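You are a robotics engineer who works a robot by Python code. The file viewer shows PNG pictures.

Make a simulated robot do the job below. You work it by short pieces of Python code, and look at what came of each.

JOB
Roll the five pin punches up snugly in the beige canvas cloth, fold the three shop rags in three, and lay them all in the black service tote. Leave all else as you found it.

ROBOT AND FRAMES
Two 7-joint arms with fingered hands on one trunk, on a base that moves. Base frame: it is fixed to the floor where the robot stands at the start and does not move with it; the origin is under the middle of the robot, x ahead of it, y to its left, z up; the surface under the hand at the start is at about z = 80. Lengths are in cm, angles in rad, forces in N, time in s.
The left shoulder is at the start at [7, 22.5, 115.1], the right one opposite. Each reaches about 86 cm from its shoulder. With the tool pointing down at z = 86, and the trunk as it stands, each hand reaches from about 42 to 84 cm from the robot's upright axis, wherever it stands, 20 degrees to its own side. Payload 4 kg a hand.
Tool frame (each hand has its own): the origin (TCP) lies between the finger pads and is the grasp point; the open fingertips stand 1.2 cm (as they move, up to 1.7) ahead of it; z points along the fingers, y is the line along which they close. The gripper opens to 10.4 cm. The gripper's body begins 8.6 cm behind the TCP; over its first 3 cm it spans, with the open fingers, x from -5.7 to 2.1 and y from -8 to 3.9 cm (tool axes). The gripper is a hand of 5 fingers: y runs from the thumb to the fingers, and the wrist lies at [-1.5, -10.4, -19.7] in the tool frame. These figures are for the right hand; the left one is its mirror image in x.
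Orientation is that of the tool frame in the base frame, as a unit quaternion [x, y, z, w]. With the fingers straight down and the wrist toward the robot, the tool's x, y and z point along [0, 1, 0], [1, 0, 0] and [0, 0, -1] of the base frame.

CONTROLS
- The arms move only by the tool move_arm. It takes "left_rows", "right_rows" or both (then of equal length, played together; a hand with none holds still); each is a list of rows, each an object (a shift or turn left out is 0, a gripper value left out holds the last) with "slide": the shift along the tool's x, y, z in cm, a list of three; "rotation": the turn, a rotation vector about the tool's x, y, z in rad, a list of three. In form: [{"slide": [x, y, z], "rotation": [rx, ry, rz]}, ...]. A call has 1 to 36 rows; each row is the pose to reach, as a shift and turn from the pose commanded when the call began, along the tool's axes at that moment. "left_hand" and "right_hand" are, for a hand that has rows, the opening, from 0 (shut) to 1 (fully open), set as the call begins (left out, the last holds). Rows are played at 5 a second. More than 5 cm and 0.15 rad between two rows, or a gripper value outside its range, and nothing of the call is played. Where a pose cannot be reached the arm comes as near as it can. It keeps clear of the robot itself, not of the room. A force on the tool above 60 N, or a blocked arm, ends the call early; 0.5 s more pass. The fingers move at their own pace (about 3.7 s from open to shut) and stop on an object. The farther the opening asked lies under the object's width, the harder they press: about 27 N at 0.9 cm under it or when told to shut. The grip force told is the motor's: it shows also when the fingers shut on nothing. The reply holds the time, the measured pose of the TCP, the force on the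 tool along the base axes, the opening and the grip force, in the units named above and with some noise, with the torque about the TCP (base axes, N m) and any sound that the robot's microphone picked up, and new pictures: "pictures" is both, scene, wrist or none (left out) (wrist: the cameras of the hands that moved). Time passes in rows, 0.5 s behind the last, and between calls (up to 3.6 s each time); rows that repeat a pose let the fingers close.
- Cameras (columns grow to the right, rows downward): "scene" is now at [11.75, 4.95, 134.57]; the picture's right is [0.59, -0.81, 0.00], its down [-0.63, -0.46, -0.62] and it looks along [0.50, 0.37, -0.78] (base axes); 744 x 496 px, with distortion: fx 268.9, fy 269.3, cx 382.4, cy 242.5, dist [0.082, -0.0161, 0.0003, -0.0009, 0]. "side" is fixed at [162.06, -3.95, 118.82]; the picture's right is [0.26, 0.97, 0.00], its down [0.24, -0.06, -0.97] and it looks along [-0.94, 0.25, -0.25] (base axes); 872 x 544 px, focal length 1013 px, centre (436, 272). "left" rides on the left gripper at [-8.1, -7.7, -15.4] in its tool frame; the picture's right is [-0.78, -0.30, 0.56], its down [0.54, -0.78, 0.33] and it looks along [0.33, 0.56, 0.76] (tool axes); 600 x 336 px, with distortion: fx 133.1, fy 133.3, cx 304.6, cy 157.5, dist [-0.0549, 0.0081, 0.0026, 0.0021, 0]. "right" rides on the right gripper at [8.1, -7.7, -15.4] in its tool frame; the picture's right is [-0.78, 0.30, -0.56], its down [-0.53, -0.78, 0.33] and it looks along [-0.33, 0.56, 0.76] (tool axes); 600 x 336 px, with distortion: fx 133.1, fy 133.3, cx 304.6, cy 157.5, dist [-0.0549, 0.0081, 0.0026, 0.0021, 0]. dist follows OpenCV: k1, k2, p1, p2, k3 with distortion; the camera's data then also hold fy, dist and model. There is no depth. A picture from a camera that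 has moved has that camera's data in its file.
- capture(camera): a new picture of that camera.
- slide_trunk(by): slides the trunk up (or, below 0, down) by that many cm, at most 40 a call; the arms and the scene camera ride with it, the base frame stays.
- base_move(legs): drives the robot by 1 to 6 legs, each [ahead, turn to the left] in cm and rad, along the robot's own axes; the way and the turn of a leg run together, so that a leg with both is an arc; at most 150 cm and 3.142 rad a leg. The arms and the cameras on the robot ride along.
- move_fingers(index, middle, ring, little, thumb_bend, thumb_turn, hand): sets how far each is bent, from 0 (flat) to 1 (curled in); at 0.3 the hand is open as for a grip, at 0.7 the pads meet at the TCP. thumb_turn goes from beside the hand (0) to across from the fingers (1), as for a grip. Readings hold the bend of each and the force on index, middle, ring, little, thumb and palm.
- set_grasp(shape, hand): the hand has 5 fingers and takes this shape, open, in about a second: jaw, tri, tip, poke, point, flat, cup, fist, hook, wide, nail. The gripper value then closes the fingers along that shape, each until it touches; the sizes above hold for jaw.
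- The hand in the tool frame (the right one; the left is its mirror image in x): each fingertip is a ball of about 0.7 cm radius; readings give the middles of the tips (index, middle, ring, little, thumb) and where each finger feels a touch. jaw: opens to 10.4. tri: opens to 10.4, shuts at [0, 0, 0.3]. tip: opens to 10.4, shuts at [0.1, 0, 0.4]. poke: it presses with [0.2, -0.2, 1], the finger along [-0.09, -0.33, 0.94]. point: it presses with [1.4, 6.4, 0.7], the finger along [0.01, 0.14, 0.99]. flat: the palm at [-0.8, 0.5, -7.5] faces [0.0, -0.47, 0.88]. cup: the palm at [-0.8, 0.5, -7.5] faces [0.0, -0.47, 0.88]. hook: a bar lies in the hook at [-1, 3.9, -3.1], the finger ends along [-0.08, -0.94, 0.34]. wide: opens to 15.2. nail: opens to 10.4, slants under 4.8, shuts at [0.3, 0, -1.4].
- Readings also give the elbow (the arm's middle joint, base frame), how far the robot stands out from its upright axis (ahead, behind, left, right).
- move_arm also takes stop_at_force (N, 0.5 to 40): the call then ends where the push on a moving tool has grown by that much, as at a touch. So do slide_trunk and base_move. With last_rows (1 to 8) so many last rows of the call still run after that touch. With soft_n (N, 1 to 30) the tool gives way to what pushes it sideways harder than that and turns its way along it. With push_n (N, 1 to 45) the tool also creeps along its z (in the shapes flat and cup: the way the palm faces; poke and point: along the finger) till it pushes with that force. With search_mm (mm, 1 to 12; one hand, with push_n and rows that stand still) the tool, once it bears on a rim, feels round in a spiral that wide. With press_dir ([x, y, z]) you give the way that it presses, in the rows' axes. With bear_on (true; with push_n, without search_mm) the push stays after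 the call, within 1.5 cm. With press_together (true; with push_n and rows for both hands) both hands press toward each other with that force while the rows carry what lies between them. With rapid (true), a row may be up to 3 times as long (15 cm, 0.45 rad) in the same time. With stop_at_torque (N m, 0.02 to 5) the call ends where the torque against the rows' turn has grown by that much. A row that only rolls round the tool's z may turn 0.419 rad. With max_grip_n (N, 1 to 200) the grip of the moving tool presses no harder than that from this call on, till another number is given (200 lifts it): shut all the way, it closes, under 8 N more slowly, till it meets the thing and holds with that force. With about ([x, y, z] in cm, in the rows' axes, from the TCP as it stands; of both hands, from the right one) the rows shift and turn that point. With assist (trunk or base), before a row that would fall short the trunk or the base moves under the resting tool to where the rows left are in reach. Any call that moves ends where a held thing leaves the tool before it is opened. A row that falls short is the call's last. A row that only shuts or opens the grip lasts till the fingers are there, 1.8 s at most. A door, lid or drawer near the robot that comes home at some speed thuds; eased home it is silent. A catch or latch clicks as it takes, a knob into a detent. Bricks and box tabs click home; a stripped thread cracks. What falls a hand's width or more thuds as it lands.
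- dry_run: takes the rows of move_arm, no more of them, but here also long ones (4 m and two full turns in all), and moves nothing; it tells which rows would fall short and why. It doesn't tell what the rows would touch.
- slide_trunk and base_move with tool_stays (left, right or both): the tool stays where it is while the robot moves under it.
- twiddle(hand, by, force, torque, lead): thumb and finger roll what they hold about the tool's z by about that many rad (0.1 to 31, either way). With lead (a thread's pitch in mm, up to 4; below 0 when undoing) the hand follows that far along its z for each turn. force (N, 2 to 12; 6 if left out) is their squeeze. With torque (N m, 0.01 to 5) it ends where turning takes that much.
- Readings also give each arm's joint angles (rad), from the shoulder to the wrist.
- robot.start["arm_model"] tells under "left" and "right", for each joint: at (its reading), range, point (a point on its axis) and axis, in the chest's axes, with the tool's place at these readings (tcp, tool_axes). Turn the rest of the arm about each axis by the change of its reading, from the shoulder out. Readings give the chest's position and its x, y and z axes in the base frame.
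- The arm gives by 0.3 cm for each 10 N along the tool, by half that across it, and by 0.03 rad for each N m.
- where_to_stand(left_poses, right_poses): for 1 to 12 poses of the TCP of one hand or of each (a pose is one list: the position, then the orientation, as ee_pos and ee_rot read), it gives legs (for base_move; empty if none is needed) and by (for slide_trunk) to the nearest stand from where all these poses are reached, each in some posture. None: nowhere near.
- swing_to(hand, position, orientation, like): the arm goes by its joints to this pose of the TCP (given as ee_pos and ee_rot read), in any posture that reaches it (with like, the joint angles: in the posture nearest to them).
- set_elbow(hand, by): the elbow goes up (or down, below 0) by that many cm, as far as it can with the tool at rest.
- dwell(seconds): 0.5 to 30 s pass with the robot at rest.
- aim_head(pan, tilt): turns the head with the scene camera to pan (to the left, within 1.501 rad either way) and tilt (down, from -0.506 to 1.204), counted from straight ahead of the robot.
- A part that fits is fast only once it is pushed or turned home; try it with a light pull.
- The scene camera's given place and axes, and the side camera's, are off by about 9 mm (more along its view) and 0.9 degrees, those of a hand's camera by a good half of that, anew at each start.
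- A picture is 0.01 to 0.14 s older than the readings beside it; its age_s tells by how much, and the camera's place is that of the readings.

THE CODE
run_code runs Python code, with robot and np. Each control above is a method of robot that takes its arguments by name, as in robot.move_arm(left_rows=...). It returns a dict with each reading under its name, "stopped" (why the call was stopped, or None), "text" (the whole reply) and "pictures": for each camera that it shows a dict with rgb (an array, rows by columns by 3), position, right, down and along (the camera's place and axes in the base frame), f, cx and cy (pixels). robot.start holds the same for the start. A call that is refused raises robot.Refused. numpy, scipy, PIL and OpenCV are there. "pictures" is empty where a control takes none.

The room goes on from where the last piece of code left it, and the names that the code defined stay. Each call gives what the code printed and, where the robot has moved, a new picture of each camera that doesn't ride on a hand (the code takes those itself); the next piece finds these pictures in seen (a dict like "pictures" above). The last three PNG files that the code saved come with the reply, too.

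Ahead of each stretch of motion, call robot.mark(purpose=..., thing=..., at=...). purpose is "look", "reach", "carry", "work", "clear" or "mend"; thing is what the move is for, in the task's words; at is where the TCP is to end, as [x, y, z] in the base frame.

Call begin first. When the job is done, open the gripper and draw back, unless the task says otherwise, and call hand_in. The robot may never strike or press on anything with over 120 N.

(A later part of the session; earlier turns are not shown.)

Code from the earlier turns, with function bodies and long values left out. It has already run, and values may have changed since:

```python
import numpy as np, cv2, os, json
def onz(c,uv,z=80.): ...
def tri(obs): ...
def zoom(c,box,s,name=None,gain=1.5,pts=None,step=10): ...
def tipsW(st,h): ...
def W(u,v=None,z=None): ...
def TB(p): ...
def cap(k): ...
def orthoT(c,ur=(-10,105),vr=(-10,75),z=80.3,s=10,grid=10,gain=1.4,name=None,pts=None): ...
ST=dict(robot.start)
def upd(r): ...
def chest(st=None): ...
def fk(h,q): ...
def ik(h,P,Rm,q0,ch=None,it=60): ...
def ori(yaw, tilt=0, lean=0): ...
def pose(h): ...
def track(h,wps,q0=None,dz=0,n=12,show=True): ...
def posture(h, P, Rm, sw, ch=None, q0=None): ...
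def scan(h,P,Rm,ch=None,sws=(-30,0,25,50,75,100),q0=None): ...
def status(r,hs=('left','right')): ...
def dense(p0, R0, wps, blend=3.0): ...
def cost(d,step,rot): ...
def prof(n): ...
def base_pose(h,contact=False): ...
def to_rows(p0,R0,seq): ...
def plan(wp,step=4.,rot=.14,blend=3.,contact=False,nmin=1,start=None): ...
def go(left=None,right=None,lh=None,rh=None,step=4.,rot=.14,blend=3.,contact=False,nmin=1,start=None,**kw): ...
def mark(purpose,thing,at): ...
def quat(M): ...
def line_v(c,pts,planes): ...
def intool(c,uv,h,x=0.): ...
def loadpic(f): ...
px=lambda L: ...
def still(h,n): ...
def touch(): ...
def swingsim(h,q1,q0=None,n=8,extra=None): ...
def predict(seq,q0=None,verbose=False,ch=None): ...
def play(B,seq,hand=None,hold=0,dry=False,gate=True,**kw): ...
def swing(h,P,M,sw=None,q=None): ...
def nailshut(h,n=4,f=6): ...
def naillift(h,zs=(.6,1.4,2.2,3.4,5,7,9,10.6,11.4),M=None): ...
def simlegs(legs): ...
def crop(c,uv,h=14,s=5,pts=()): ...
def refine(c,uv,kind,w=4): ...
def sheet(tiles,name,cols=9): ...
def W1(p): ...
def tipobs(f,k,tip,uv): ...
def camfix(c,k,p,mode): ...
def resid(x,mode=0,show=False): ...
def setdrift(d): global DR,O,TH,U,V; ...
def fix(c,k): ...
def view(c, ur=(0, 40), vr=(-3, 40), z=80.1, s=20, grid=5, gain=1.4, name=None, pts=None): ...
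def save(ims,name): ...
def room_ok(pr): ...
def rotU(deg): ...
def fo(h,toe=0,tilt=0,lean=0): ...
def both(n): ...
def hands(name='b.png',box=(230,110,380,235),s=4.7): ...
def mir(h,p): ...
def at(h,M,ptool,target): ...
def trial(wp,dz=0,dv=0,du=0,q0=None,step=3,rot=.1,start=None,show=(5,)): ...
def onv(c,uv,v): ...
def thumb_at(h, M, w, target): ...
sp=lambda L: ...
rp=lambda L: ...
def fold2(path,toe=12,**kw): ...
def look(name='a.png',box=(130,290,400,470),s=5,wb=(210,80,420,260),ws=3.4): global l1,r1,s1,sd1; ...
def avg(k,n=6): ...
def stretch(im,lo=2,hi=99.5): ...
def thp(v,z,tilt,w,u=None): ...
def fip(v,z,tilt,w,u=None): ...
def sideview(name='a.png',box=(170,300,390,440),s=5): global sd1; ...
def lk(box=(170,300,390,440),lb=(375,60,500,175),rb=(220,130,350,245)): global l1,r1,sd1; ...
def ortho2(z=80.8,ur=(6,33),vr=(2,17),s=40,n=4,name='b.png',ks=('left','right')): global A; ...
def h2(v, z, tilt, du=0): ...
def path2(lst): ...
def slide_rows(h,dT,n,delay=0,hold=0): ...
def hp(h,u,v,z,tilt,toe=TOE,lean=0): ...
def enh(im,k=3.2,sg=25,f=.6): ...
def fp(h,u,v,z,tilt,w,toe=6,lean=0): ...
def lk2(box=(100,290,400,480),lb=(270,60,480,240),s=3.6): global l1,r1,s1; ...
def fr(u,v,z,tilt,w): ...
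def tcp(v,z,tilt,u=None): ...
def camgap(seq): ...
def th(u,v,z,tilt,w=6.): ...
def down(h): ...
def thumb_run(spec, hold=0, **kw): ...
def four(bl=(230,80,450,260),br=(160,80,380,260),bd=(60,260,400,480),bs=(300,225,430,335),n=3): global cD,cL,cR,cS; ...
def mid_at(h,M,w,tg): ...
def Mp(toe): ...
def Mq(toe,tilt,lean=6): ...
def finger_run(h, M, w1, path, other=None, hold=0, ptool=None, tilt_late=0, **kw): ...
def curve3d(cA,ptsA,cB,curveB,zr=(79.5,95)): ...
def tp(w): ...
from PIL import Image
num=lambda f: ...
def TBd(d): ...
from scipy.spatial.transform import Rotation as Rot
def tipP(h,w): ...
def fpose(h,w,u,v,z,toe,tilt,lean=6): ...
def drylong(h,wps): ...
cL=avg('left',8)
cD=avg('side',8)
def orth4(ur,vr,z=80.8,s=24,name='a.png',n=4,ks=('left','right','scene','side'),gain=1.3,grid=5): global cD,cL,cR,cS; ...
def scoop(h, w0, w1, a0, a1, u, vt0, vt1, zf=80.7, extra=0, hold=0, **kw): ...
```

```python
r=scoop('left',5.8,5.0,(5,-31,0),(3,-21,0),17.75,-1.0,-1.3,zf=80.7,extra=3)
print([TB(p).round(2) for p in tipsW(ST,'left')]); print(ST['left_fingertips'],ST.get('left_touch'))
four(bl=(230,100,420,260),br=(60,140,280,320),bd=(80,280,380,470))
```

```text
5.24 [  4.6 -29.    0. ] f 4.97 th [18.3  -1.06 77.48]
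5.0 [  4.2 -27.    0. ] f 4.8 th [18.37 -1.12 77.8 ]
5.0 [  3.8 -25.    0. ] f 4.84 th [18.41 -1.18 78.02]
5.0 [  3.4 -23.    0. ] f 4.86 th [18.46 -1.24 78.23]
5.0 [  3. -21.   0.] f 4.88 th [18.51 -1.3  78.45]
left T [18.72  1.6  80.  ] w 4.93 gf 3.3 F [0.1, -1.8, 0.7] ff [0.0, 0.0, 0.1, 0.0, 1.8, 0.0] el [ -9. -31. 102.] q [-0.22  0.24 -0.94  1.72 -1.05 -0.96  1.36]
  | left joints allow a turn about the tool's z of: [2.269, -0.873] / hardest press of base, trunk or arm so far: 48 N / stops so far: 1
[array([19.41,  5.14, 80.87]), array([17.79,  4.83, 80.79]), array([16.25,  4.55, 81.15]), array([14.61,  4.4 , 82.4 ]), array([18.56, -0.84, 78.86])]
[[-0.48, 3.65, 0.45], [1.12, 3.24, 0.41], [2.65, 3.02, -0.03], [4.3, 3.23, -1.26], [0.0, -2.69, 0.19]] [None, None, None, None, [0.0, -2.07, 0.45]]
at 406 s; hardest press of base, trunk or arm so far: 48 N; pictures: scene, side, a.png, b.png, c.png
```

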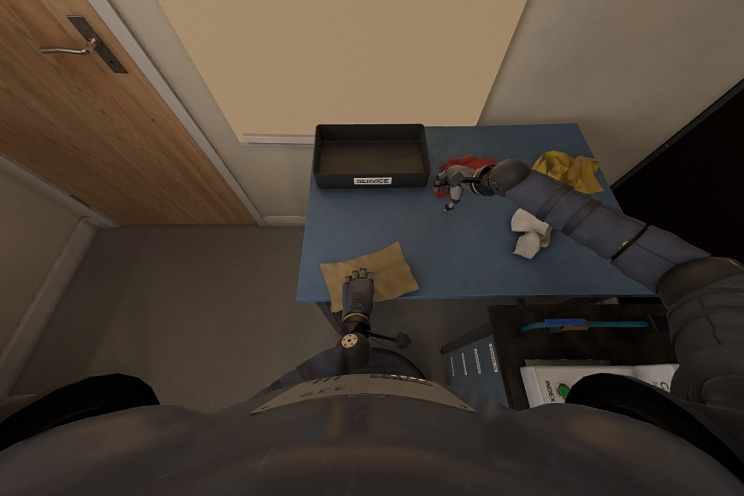

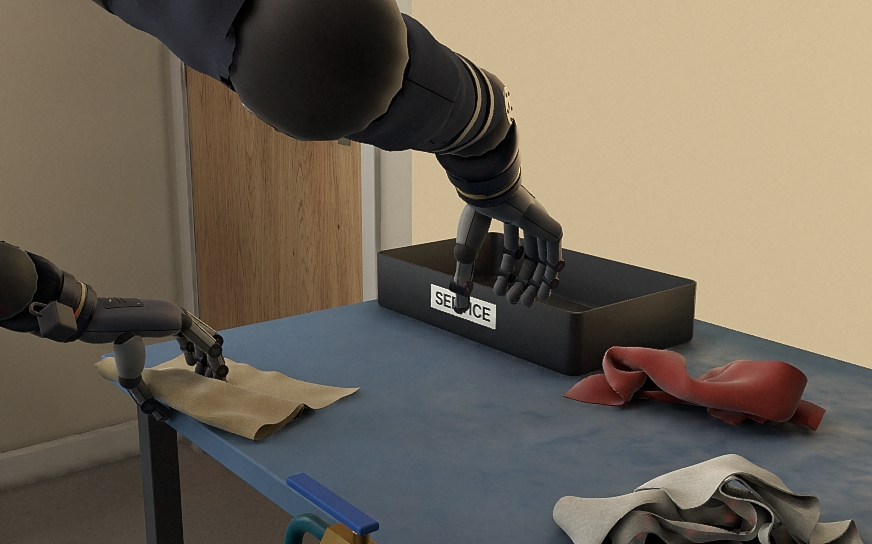

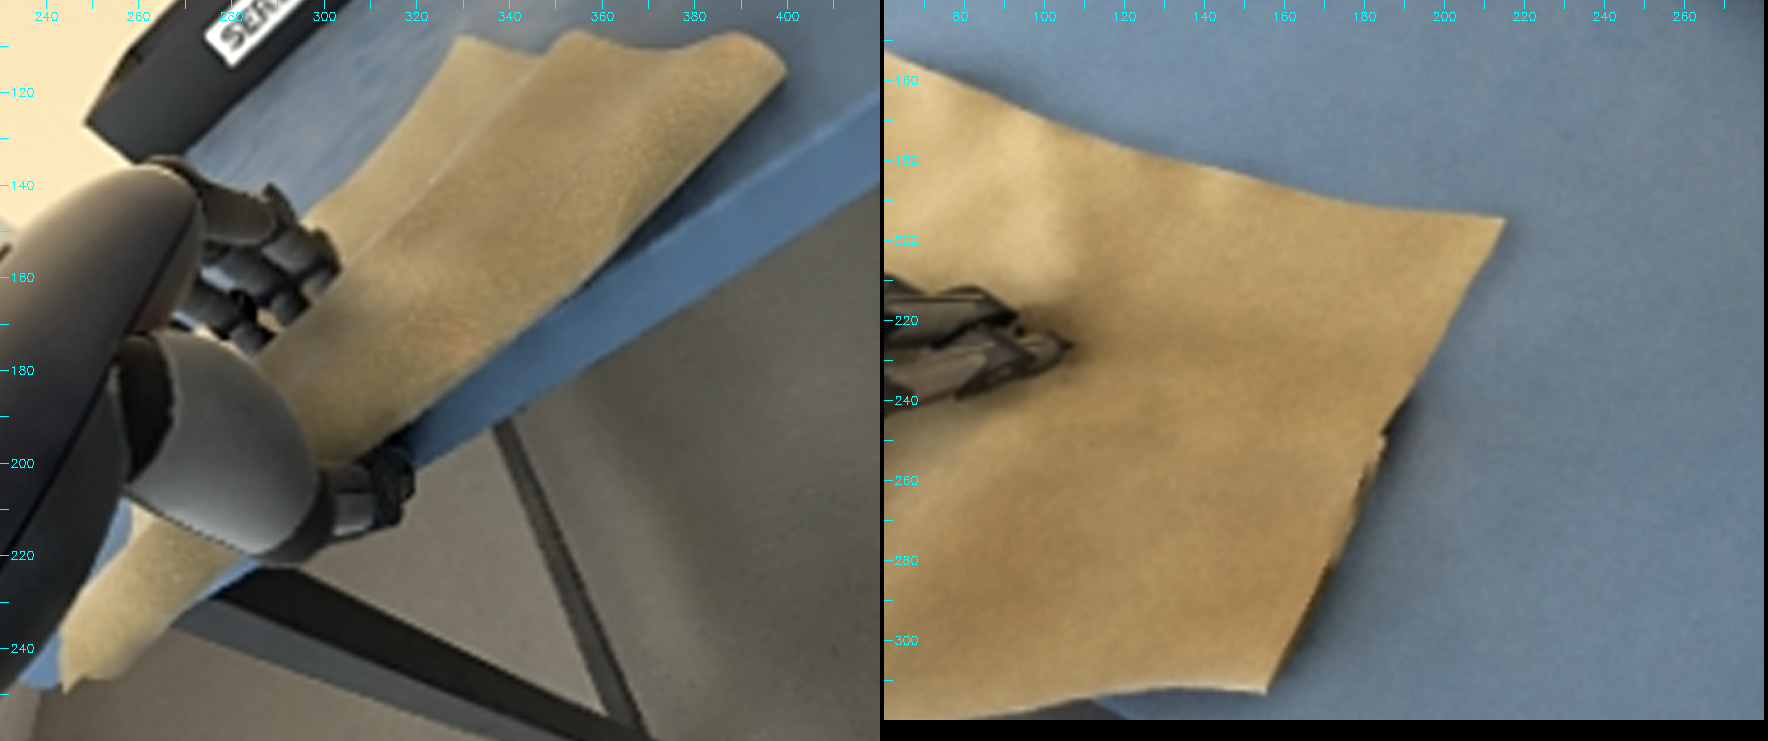

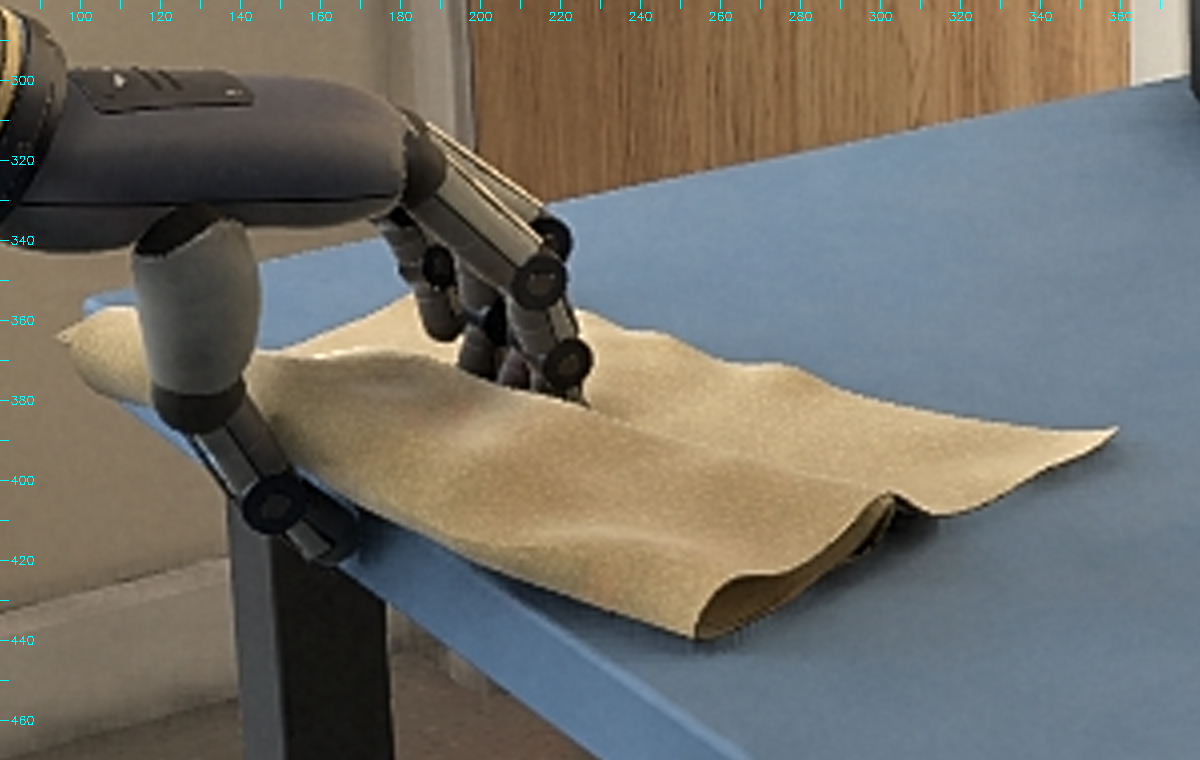

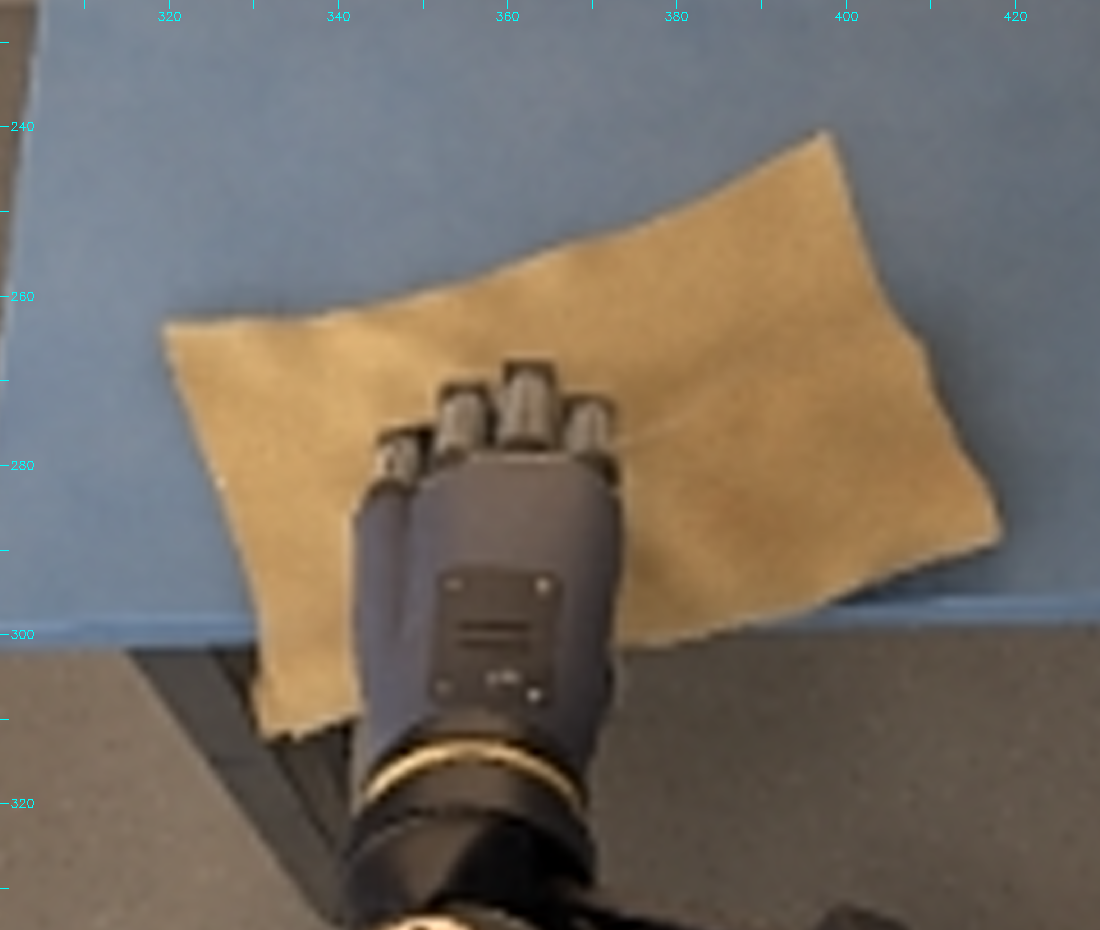

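```python
r=scoop('left',5.0,3.0,(3,-21,0),(1,-30,1),17.75,-1.3,-1.35,zf=80.7,extra=0,hold=2)
print([TB(p).round(2) for p in tipsW(ST,'left')]); print(ST['left_fingertips'],ST.get('left_touch'))
four(bl=(230,100,420,260),br=(60,140,280,320),bd=(80,280,380,470))
```

```text
4.44 [  2.4 -23.5   0.3] f 4.24 th [18.59 -1.31 78.41]
3.88 [  1.9 -26.    0.6] f 3.62 th [18.67 -1.33 78.42]
3.32 [  1.3 -28.6   0.8] f 3.0 th [18.74 -1.34 78.48]
3.0 [  1 -30   1] f 2.65 th [18.77 -1.35 78.54]
left T [18.78  0.5  79.96] w 3.45 gf 4.5 F [1.9, -0.6, 2.1] ff [0.0, 0.0, 0.1, 0.1, 1.1, 0.0] el [ -9. -33. 102.] q [-0.26  0.24 -0.99  1.62 -1.37 -0.98  1.66]
  | left joints allow a turn about the tool's z of: [4.014, -0.873] / hardest press of base, trunk or arm so far: 48 N / stops so far: 1
[array([19.49,  3.23, 81.03]), array([17.72,  2.91, 80.85]), array([16.08,  2.58, 81.13]), array([14.47,  2.12, 82.28]), array([18.93, -0.9 , 78.93])]
[[-0.66, 2.91, 0.46], [1.11, 2.52, 0.43], [2.74, 2.35, 0.0], [4.33, 2.51, -1.25], [-0.17, -1.72, 0.19]] [None, None, None, None, [-0.09, -1.06, 0.59]]
at 409 s; hardest press of base, trunk or arm so far: 48 N; pictures: scene, side, a.png, b.png, c.png
```

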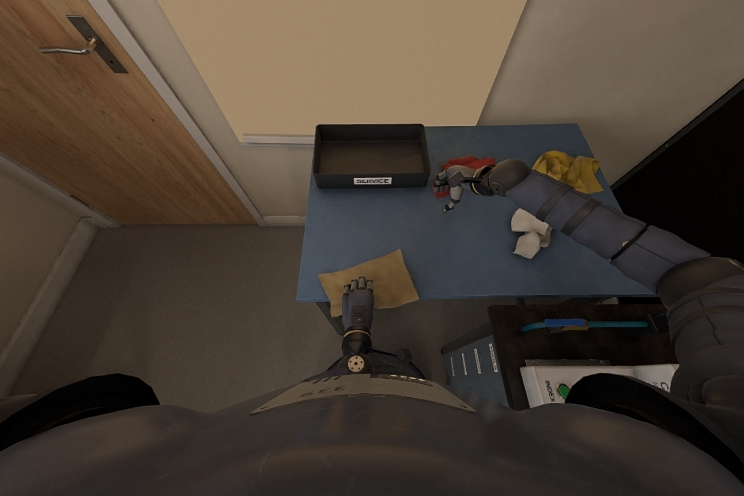

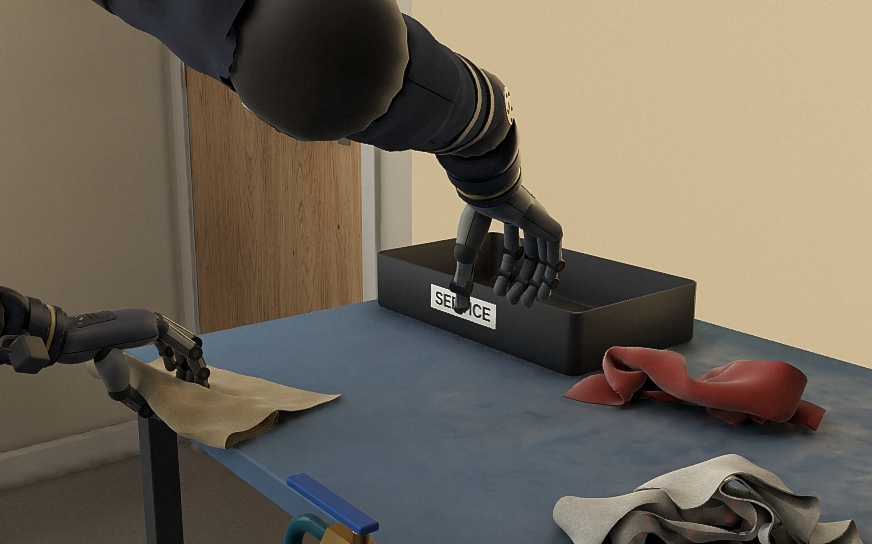

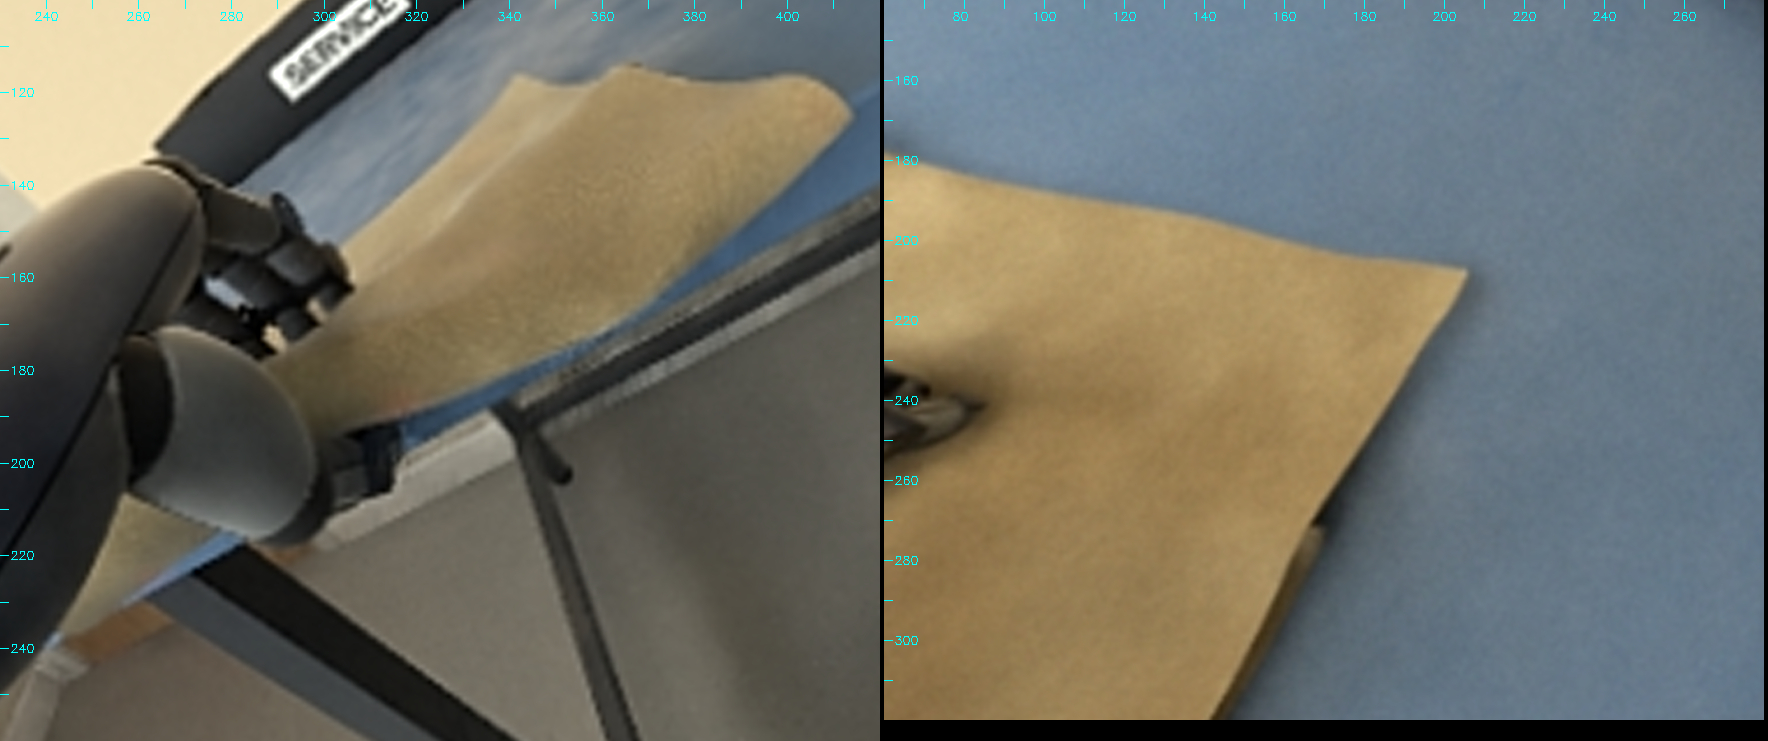

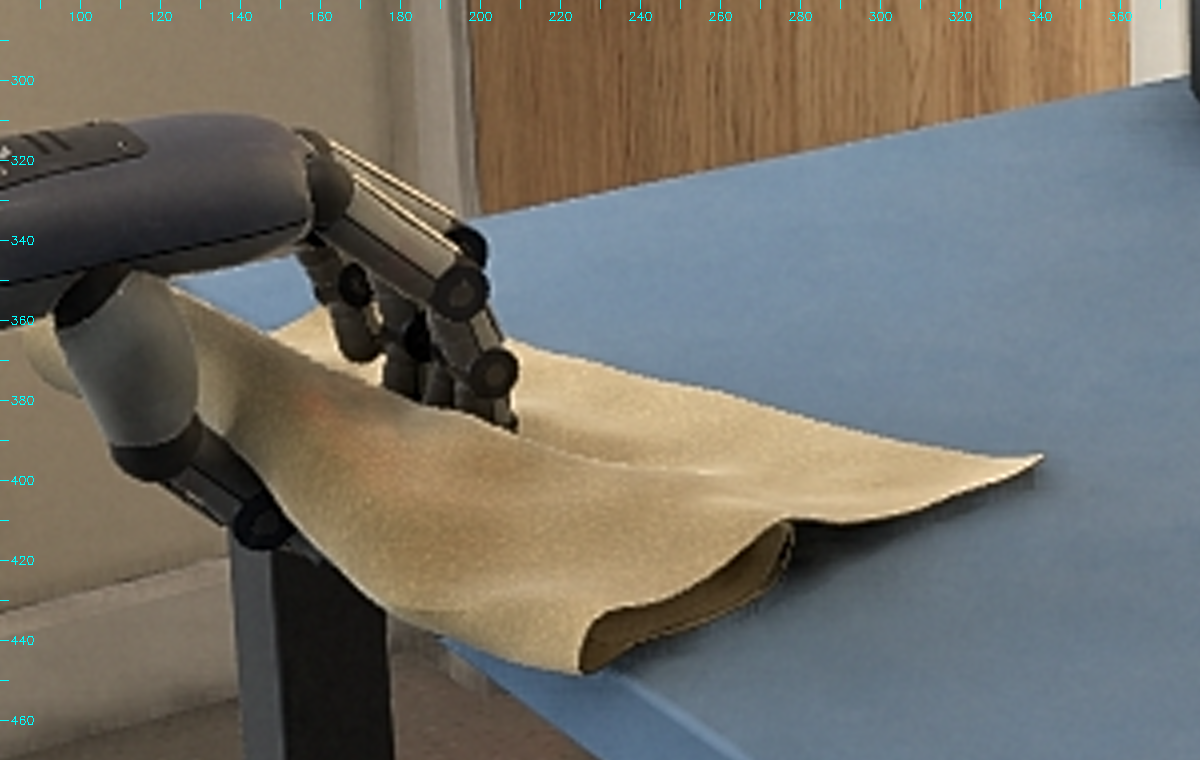

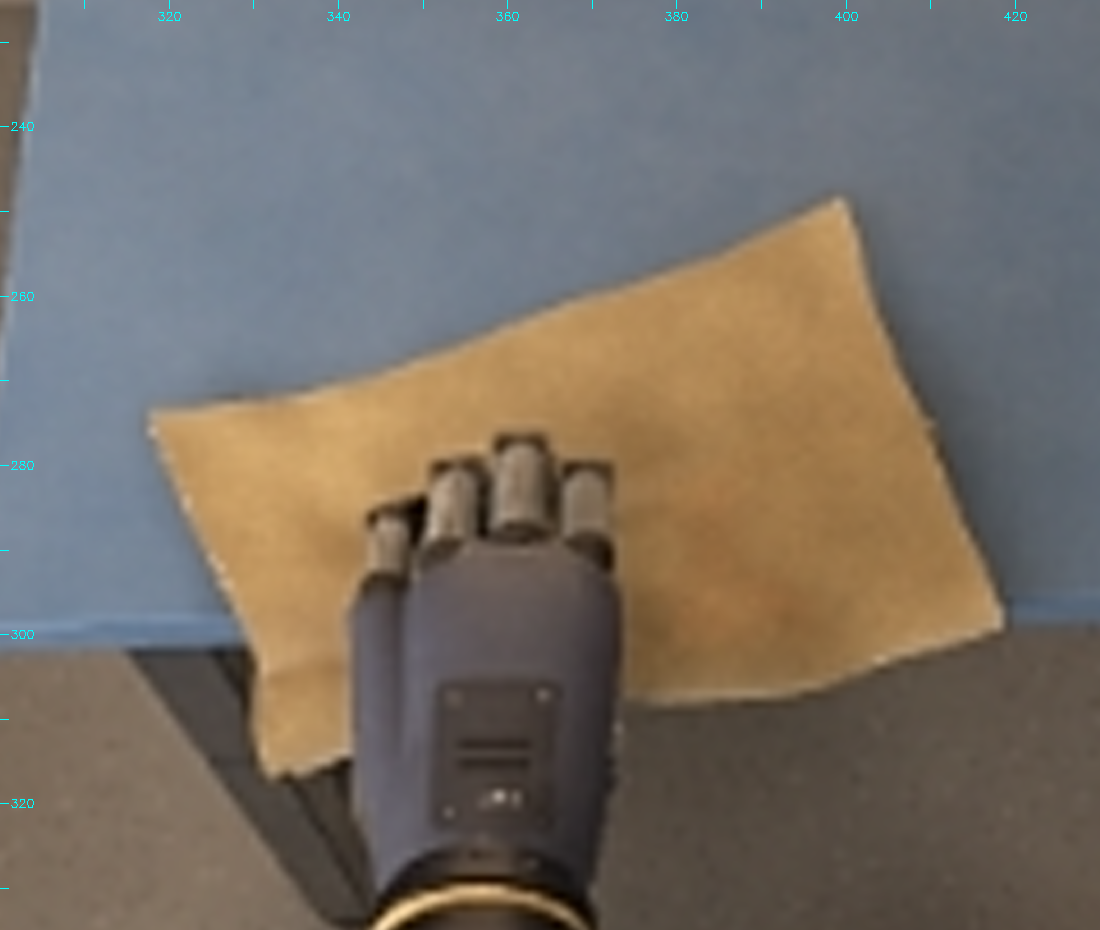

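```python
cL=avg('left',6); cD=avg('side',6); cS=avg('scene',6)
a=np.array(zoom(cD,(50,330,300,470),5.5)); b=np.array(zoom(cL,(200,100,430,270),6))
Image.fromarray(a).save('a.png'); Image.fromarray(b).save('b.png')
X=tri([(cD,(186,435)),(cL,(366,170)),(cS,(394,306))]); print(TB(X[0] if isinstance(X,tuple) else X))
X=tri([(cD,(225,447)),(cL,(414,125)),(cS,(418,299))]); print(TB(X[0] if isinstance(X,tuple) else X))
X=tri([(cD,(277,411)),(cL,(366,114)),(cS,(410,275))]); print(TB(X[0] if isinstance(X,tuple) else X))
print(TB(cL['position']))
```

```text
[26.454 -2.066 79.446]
[32.936 -0.841 80.331]
[31.018  5.662 81.582]
[ 26.364 -14.063  90.061]
at 409 s; hardest press of base, trunk or arm so far: 48 N; pictures: a.png, b.png
```

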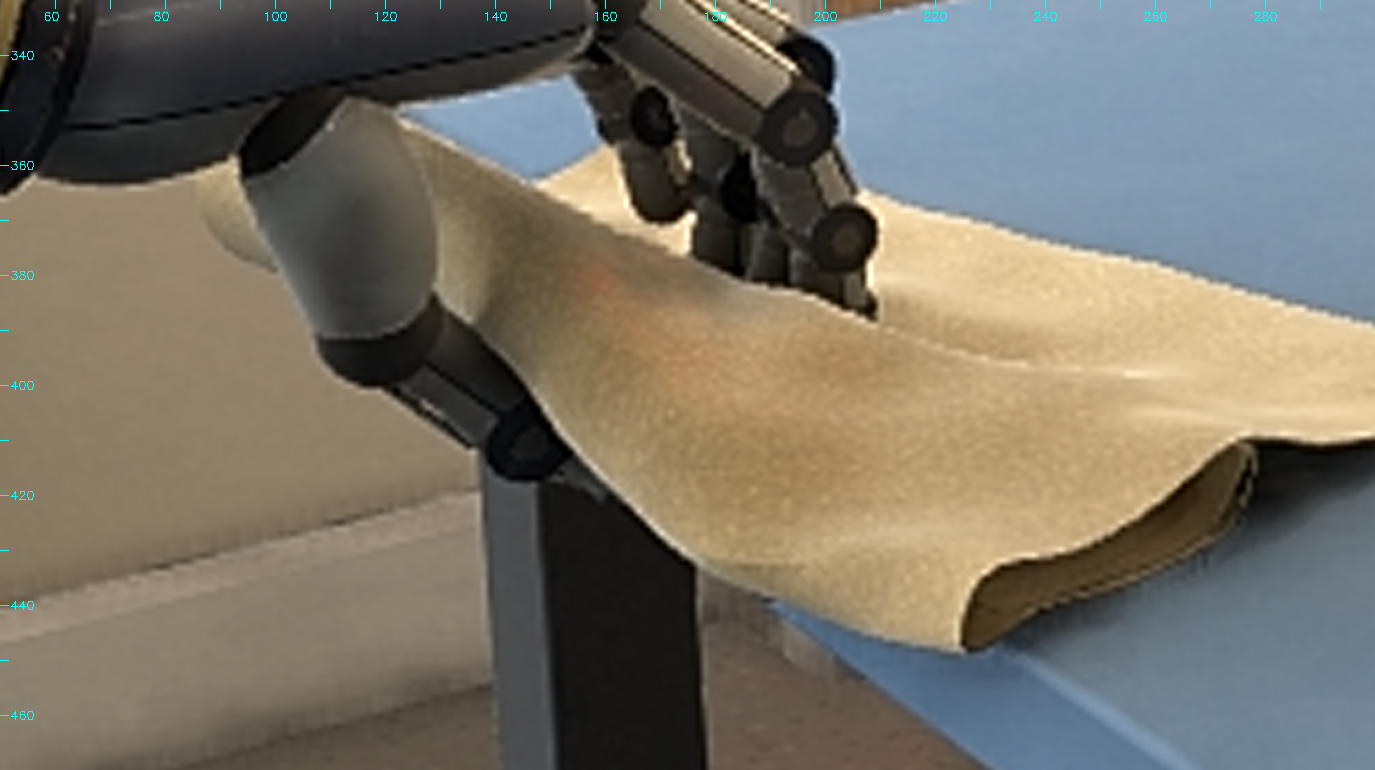

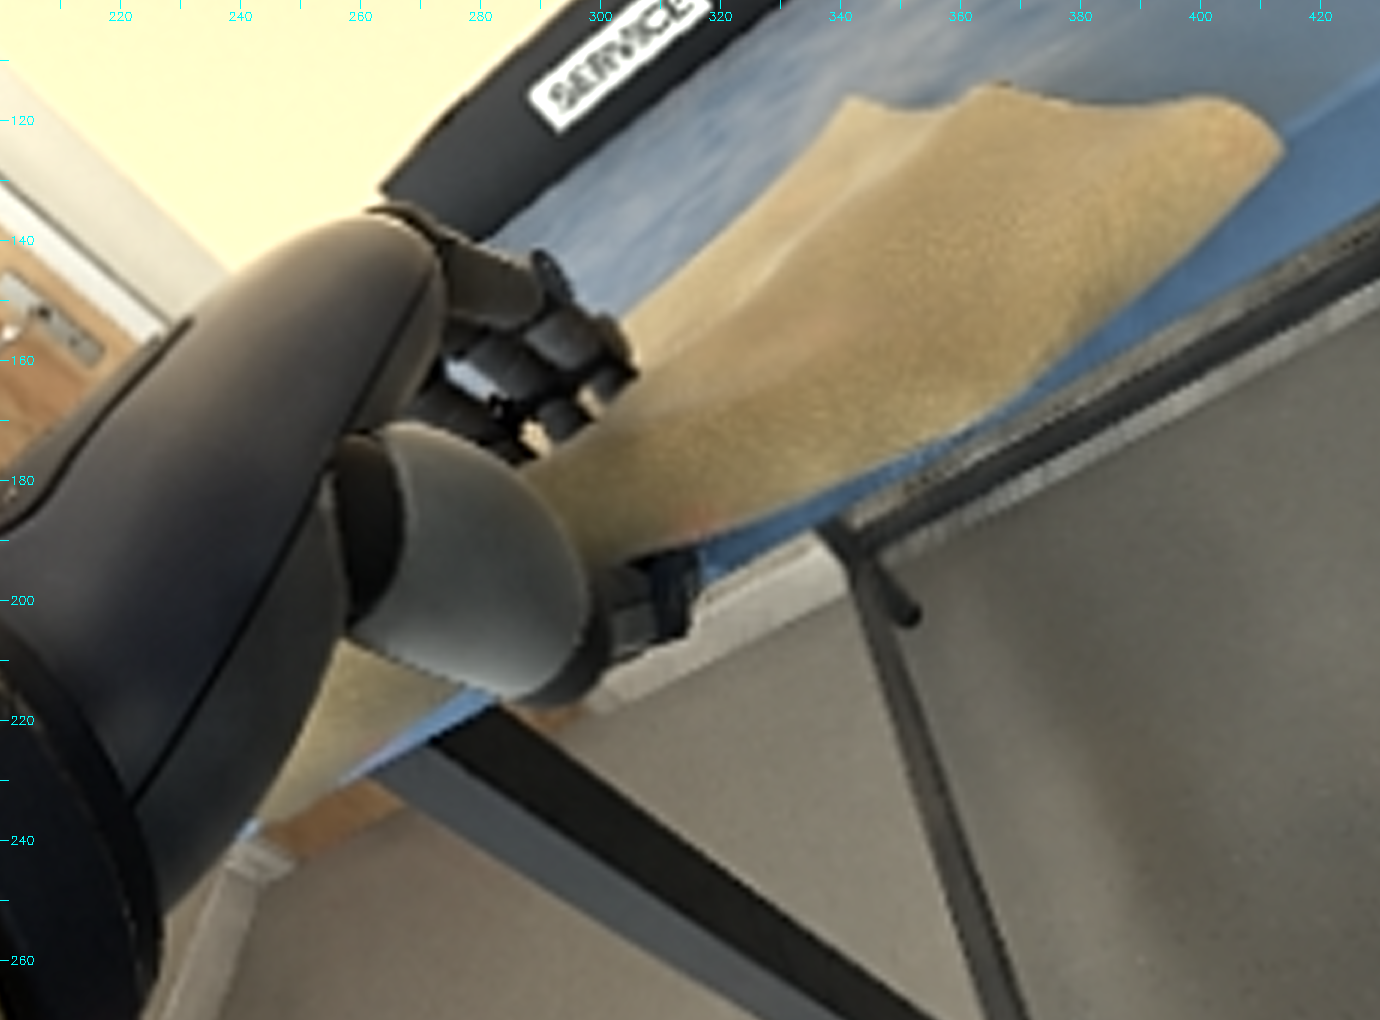

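```python
def thp_(h,w): return np.array([0,-0.78-w/2,0.29])
def show(h,w,PM):
    P,M=PM; s=-1 if h=='left' else 1
    print(h,'TCP',TB(P).round(1),'mid',TB(P+M@tipP(h,w)).round(1),'idx',TB(P+M@np.array([0.6*s,0.7+w/2,0.4])).round(1),'ring',TB(P+M@np.array([-2.8*s,0.75+w/2,0])).round(1),'th',TB(P+M@thp_(h,w)).round(1),'cam',TB(P+M@np.array([8.1*s,-7.7,-15.4])).round(1),'wr',TB(P+M@np.array([-1.5*s,-10.4,-19.7])).round(1))
A0=fpose('right',10.4,28.8,7.2,80.8,34,-22,14); A1=fpose('right',3,28.3,2.9,80.75,34,-30,14); A2=fpose('right',0,28.3,0.3,80.75,34,-45,14)
show('right',10.4,A0); show('right',3,A1); show('right',0,A2)
L2=fpose('left',0,17.75,0.3,80.75,3,-45,3); show('left',0,L2); show('left',3,pose('left'))
wr=[fpose('right',10.4,33,12,88,28,-15,14),fpose('right',10.4,29,7.0,84,34,-22,14),A0,A1]
B,seq,n=plan({'right':wr},step=3,rot=0.1)
print(n); play(B,seq,{'right':1.0},0,dry=True)
pr=predict(seq); print(room_ok(pr))
```

```text
right TCP [31.3  1.9 79.4] mid [28.8  7.2 80.8] idx [27.5  6.2 80.8] ring [30.2  8.1 81.1] th [34.6 -2.6 77.2] cam [ 32.2 -12.5  91.8] wr [42.3 -9.9 94.8]
right TCP [28.8  0.5 80.1] mid [28.3  2.9 80.8] idx [27.   1.9 80.6] ring [29.7  3.8 81.2] th [30.  -1.  78.9] cam [ 29.6 -15.5  90.4] wr [ 39.7 -13.3  93.8]
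right TCP [27.9 -1.  80.4] mid [28.3  0.3 80.8] idx [27.  -0.7 80.4] ring [29.7  1.  81.4] th [28.3 -1.3 79.7] cam [ 28.8 -19.1  86.2] wr [ 38.9 -17.9  90. ]
left TCP [18.8 -0.6 80.5] mid [17.8  0.3 80.8] idx [19.4  0.1 80.7] ring [16.   0.1 81. ] th [18.8 -0.9 79.7] cam [ 25.7 -17.5  86. ] wr [ 15.7 -21.7  87.1]
left TCP [18.8  0.5 80. ] mid [17.7  2.7 80.7] idx [19.4  2.6 80.7] ring [16.   2.5 81.1] th [18.8 -1.3 78.6] cam [ 26.5 -14.1  89.4] wr [ 16.8 -18.4  91.7]
13
 pred right n 13 err 0.0 margin 0.52 q [-0.28  0.59 -0.74  1.82 -0.62 -0.22  0.85] elbow end [ 59. -34. 106.] min [ 59. -34. 106.] max [ 68. -11. 117.]
 dry: None | every row is in reach
None
at 409 s; hardest press of base, trunk or arm so far: 48 N; pictures: scene, side
```

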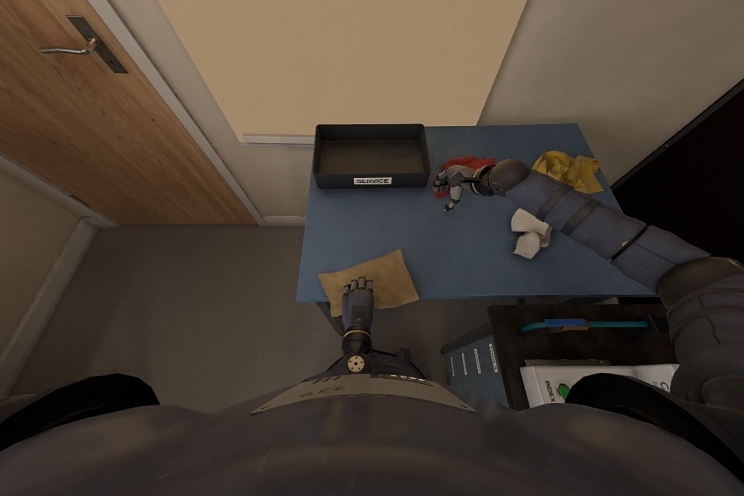

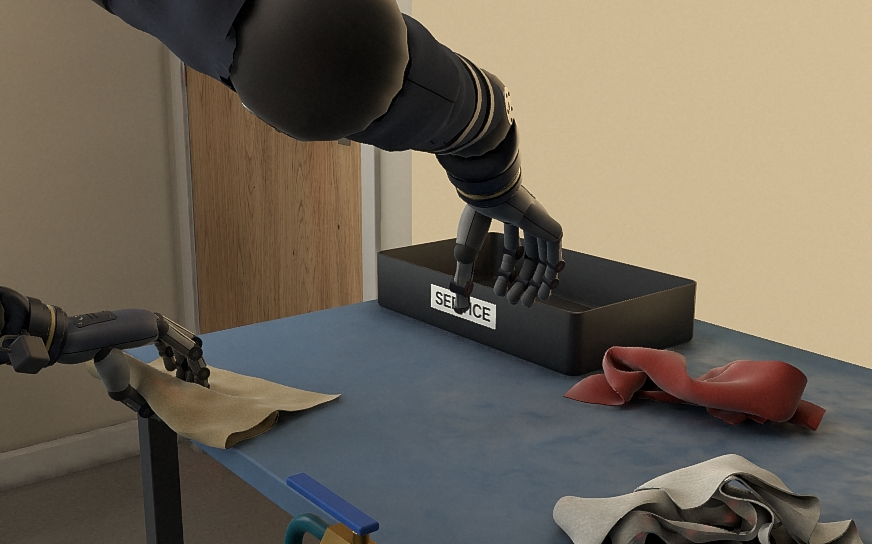

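```python
def fy(h,toe,tilt,lean):
    s=-1 if h=='left' else 1
    return Rot.from_rotvec(np.array([0,0,1.])*np.radians(toe)*s).as_matrix()@fo(h,0,tilt,lean)
def fpy(h,w,u,v,z,toe,tilt,lean=6):
    M=fy(h,toe,tilt,lean); return (W(u,v,z)-M@tipP(h,w),M)
for toe,lean in ((34,14),(40,16),(30,22)):
    A0=fpy('right',10.4,28.8,7.2,80.8,toe,-20,lean); A1=fpy('right',3,28.6,2.9,80.75,toe,-30,lean); A2=fpy('right',0,28.8,0.3,80.75,toe,-45,lean)
    show('right',10.4,A0); show('right',3,A1); show('right',0,A2); print()
```

```text
right TCP [31.2  1.8 79.4] mid [28.8  7.2 80.8] idx [27.5  6.1 81.2] ring [30.2  8.2 80.8] th [34.3 -2.8 77.1] cam [ 35.1 -11.3  92.6] wr [45.5 -8.1 93.4]
right TCP [29.1  0.5 80.2] mid [28.6  2.9 80.8] idx [27.4  1.8 81.1] ring [30.   3.9 80.7] th [30.  -1.1 78.8] cam [ 34.1 -14.4  91. ] wr [ 44.5 -11.3  91.2]
right TCP [28.6 -1.1 80.7] mid [28.8  0.3 80.8] idx [27.6 -0.9 81. ] ring [30.2  1.3 80.7] th [28.7 -1.4 79.9] cam [ 34.9 -17.8  87.2] wr [ 45.2 -14.7  86.6]

right TCP [31.8  2.1 79.4] mid [28.8  7.2 80.8] idx [27.7  6.  81.2] ring [30.1  8.3 80.7] th [35.3 -2.2 77.1] cam [ 37.5 -10.2  92.8] wr [47.4 -5.8 93.3]
right TCP [29.3  0.5 80.2] mid [28.6  2.9 80.8] idx [27.5  1.6 81.1] ring [29.9  4.1 80.7] th [30.5 -0.9 78.8] cam [ 36.4 -13.4  91.1] wr [46.4 -9.  91.1]
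right TCP [28.7 -1.1 80.7] mid [28.8  0.3 80.8] idx [27.8 -1.  81. ] ring [30.1  1.5 80.7] th [28.9 -1.4 80. ] cam [ 37.3 -16.8  87.3] wr [ 47.1 -12.3  86.5]

right TCP [31.   1.7 79.5] mid [28.8  7.2 80.8] idx [27.6  6.2 81.4] ring [30.2  8.1 80.6] th [33.6 -3.2 77.2] cam [ 36.  -10.6  93.1] wr [46.5 -7.6 92.6]
right TCP [29.   0.4 80.3] mid [28.6  2.9 80.8] idx [27.4  1.8 81.3] ring [30.   3.9 80.5] th [29.8 -1.2 78.9] cam [ 35.2 -13.7  91.4] wr [ 45.5 -10.6  90.4]
right TCP [28.6 -1.1 80.8] mid [28.8  0.3 80.8] idx [27.7 -0.9 81.2] ring [30.2  1.3 80.6] th [28.7 -1.4 80. ] cam [ 35.9 -17.3  87.6] wr [ 46.1 -13.9  85.9]
at 409 s; hardest press of base, trunk or arm so far: 48 N; pictures: none, as the robot has not moved
```

```python
TR=38
A0=fpy('right',10.4,28.8,7.2,80.8,TR,-17,14); A1=fpy('right',3,28.6,2.9,80.75,TR,-25,14); A2=fpy('right',0,28.8,0.3,80.75,TR,-33,14)
show('right',10.4,A0); show('right',3,A1); show('right',0,A2)
wr=[fpy('right',10.4,33,12,89,30,-10,14),fpy('right',10.4,29,7.0,85,TR,-17,14),A0,A1,A2]
B,seq,n=plan({'right':wr},step=3,rot=0.1)
pr=predict(seq); print(type(pr),pr.keys() if isinstance(pr,dict) else '')
x=pr['right']; print(type(x),len(x)); print(x[-1] if not isinstance(x,dict) else x.keys())
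```

```text
right TCP [31.7  2.  79.7] mid [28.8  7.2 80.8] idx [27.6  6.1 81.2] ring [30.2  8.3 80.8] th [35.1 -2.5 77.7] cam [ 36.  -10.3  93.6] wr [46.1 -6.4 94.6]
right TCP [29.3  0.5 80.4] mid [28.6  2.9 80.8] idx [27.4  1.7 81.1] ring [30.   4.  80.7] th [30.4 -1.1 79.2] cam [ 34.7 -13.2  92.5] wr [44.8 -9.4 93. ]
right TCP [28.6 -1.1 80.9] mid [28.8  0.3 80.8] idx [27.7 -0.9 81.1] ring [30.2  1.4 80.7] th [28.9 -1.5 80.2] cam [ 35.  -16.   90.9] wr [ 45.2 -12.2  91. ]
<class 'dict'> dict_keys(['right'])
<class 'dict'> 6
dict_keys(['q', 'err', 'E', 'Wr', 'mg', 'Q'])
at 409 s; hardest press of base, trunk or arm so far: 48 N; pictures: none, as the robot has not moved
```

```python
print(np.round(x['E'][-5:],1)); print(np.round(x['Wr'][-5:],1))
c1=fix(loadpic('pics/079_left.json'),'left'); c2=fix(loadpic('pics/153_left.json'),'left')
a=np.array(zoom(c1,(80,20,260,200),4.2)); b=np.array(zoom(c2,(100,60,280,240),4.2))
Image.fromarray(np.hstack([a,b])).save('a.png')
zoom(cS,(430,290,700,440),5,name='b.png',gain=2)
print(TB(c1['position']),TB(c2['position']))
```

```text
[[ 67.2 -23.  112.3]
 [ 65.5 -25.1 110.3]
 [ 64.3 -27.8 109.2]
 [ 63.6 -29.6 108.7]
 [ 63.2 -30.5 108.5]]
[[ 46.2  -6.5  96.4]
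 [ 45.5  -8.   93.8]
 [ 45.1 -10.   92.6]
 [ 45.2 -11.5  91.5]
 [ 45.2 -12.2  91. ]]
[ 13.48   20.001 105.031] [12.078 19.159 97.22 ]
at 409 s; hardest press of base, trunk or arm so far: 48 N; pictures: a.png, b.png
```

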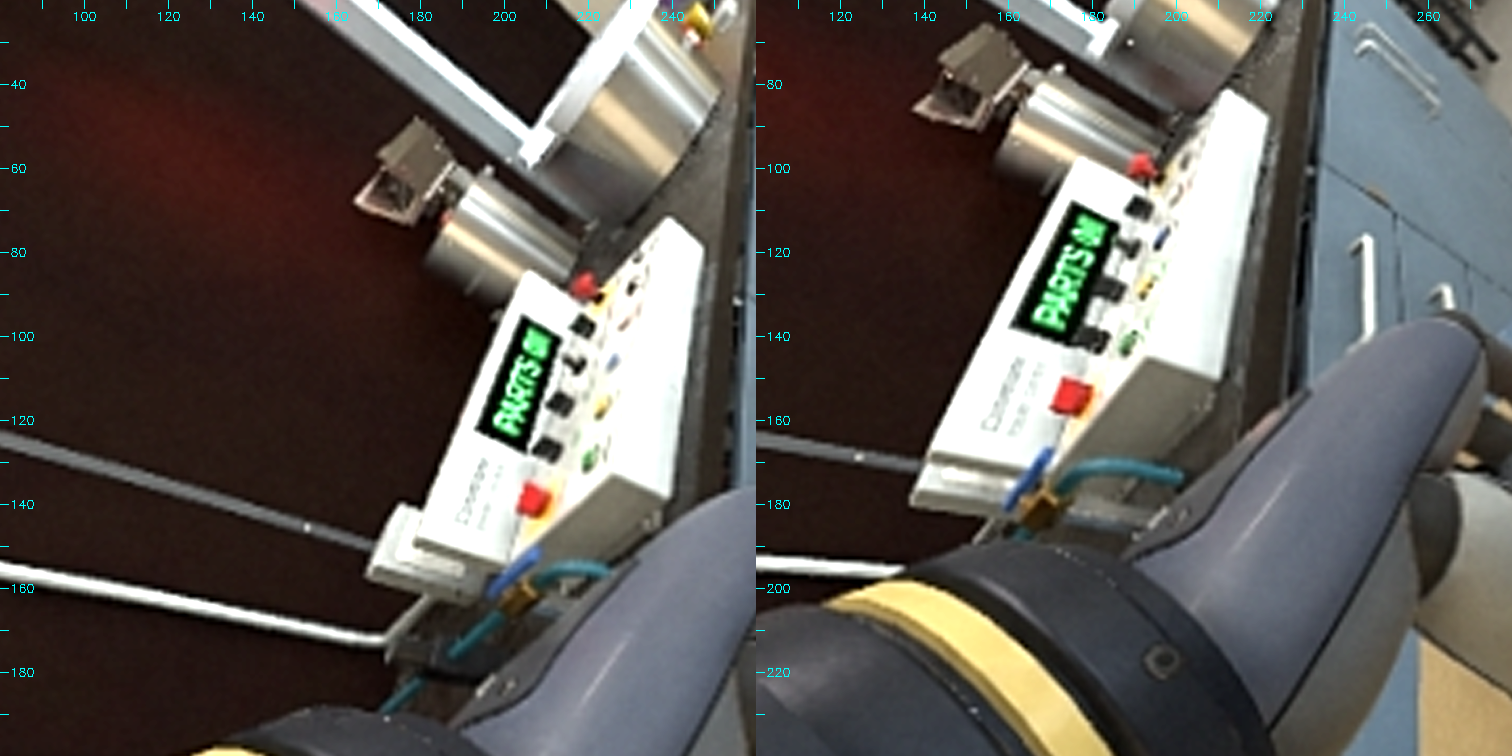

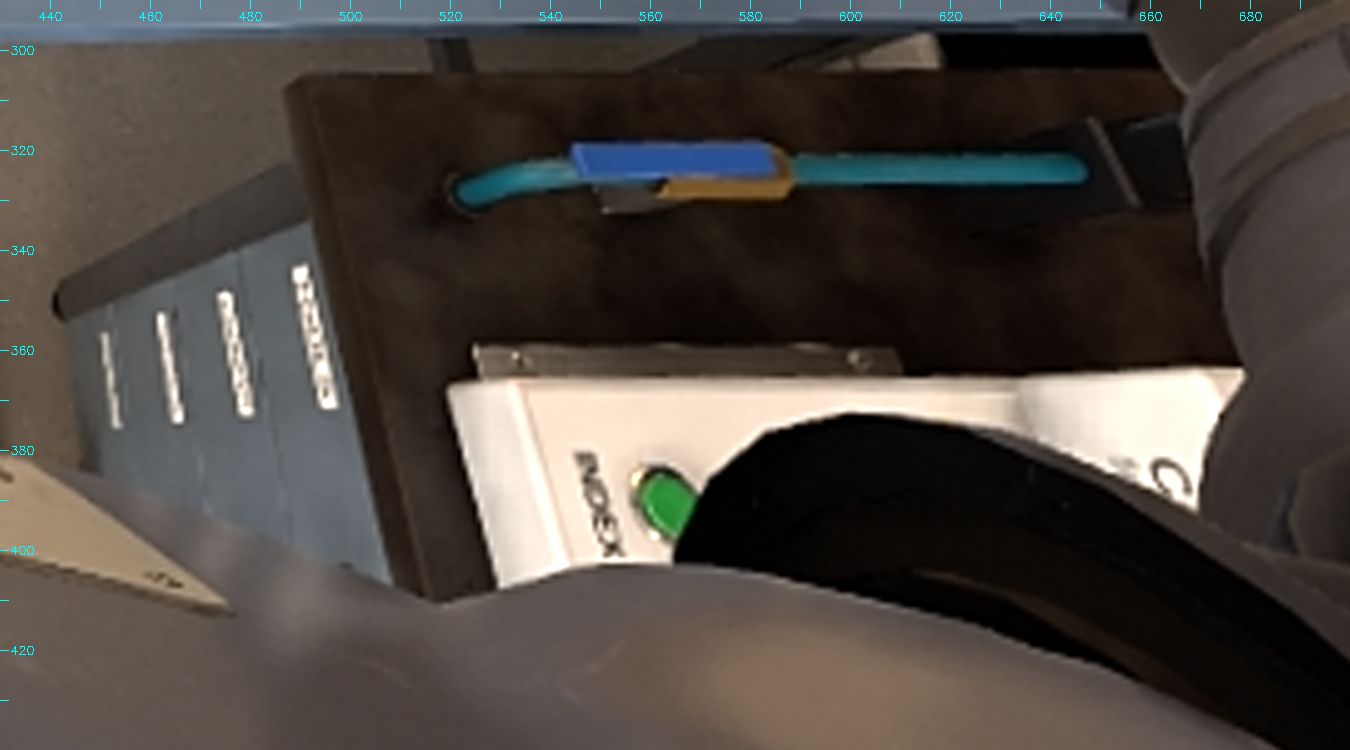

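```python
mark('reach','canvas roll with the punches',W(31.5,2,79.6))
A0=fpy('right',10.4,28.4,7.1,80.85,TR,-20,14); show('right',10.4,A0)
wr=[fpy('right',10.4,34,13,89,28,-10,14),fpy('right',10.4,28.8,7.0,85,TR,-19,14),A0]
B,seq,n=plan({'right':wr},step=2.6,rot=0.09,blend=2.0)
cl_=pose('left'); cl_=cl_[0]+cl_[1]@np.array([-8.1,-7.7,-15.4])
print(n,[round(float(np.linalg.norm(P+M@np.array([8.1,-7.7,-15.4])-cl_)),1) for P,M in seq['right']])
r=play(B,seq,{'right':1.0},0)
print([TB(p).round(2) for p in tipsW(ST,'right')])
four(bl=(230,70,470,260),br=(160,80,400,270),bd=(80,280,380,470))
```

```text
right TCP [31.2  1.9 79.4] mid [28.4  7.1 80.8] idx [27.2  5.9 81.2] ring [29.8  8.2 80.8] th [34.6 -2.5 77.1] cam [ 36.  -10.9  92.7] wr [46.1 -7.  93.5]
13 [35.5, 32.8, 30.3, 27.8, 25.4, 23.2, 21.1, 18.7, 16.3, 14.0, 12.0, 10.9, 10.5]
right T [31.24  1.91 79.36] w 9.86 gf 0.1 F [-0.3, -0.1, 0.9] ff [0.0, 0.0, 0.1, 0.0, 0.1, 0.1] el [ 66. -24. 111.] q [ 0.12  0.83 -1.1   1.69  0.22 -0.01  0.59]
  | right joints allow a turn about the tool's z of: [1.396, -4.712] / hardest press of base, trunk or arm so far: 48 N / stops so far: 1
[array([27.36,  5.81, 81.28]), array([28.48,  7.03, 80.72]), array([29.74,  8.15, 80.71]), array([31.79,  8.75, 81.92]), array([34.77, -2.53, 77.2 ])]
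at 412 s; hardest press of base, trunk or arm so far: 48 N; pictures: scene, side, a.png, b.png, c.png
```

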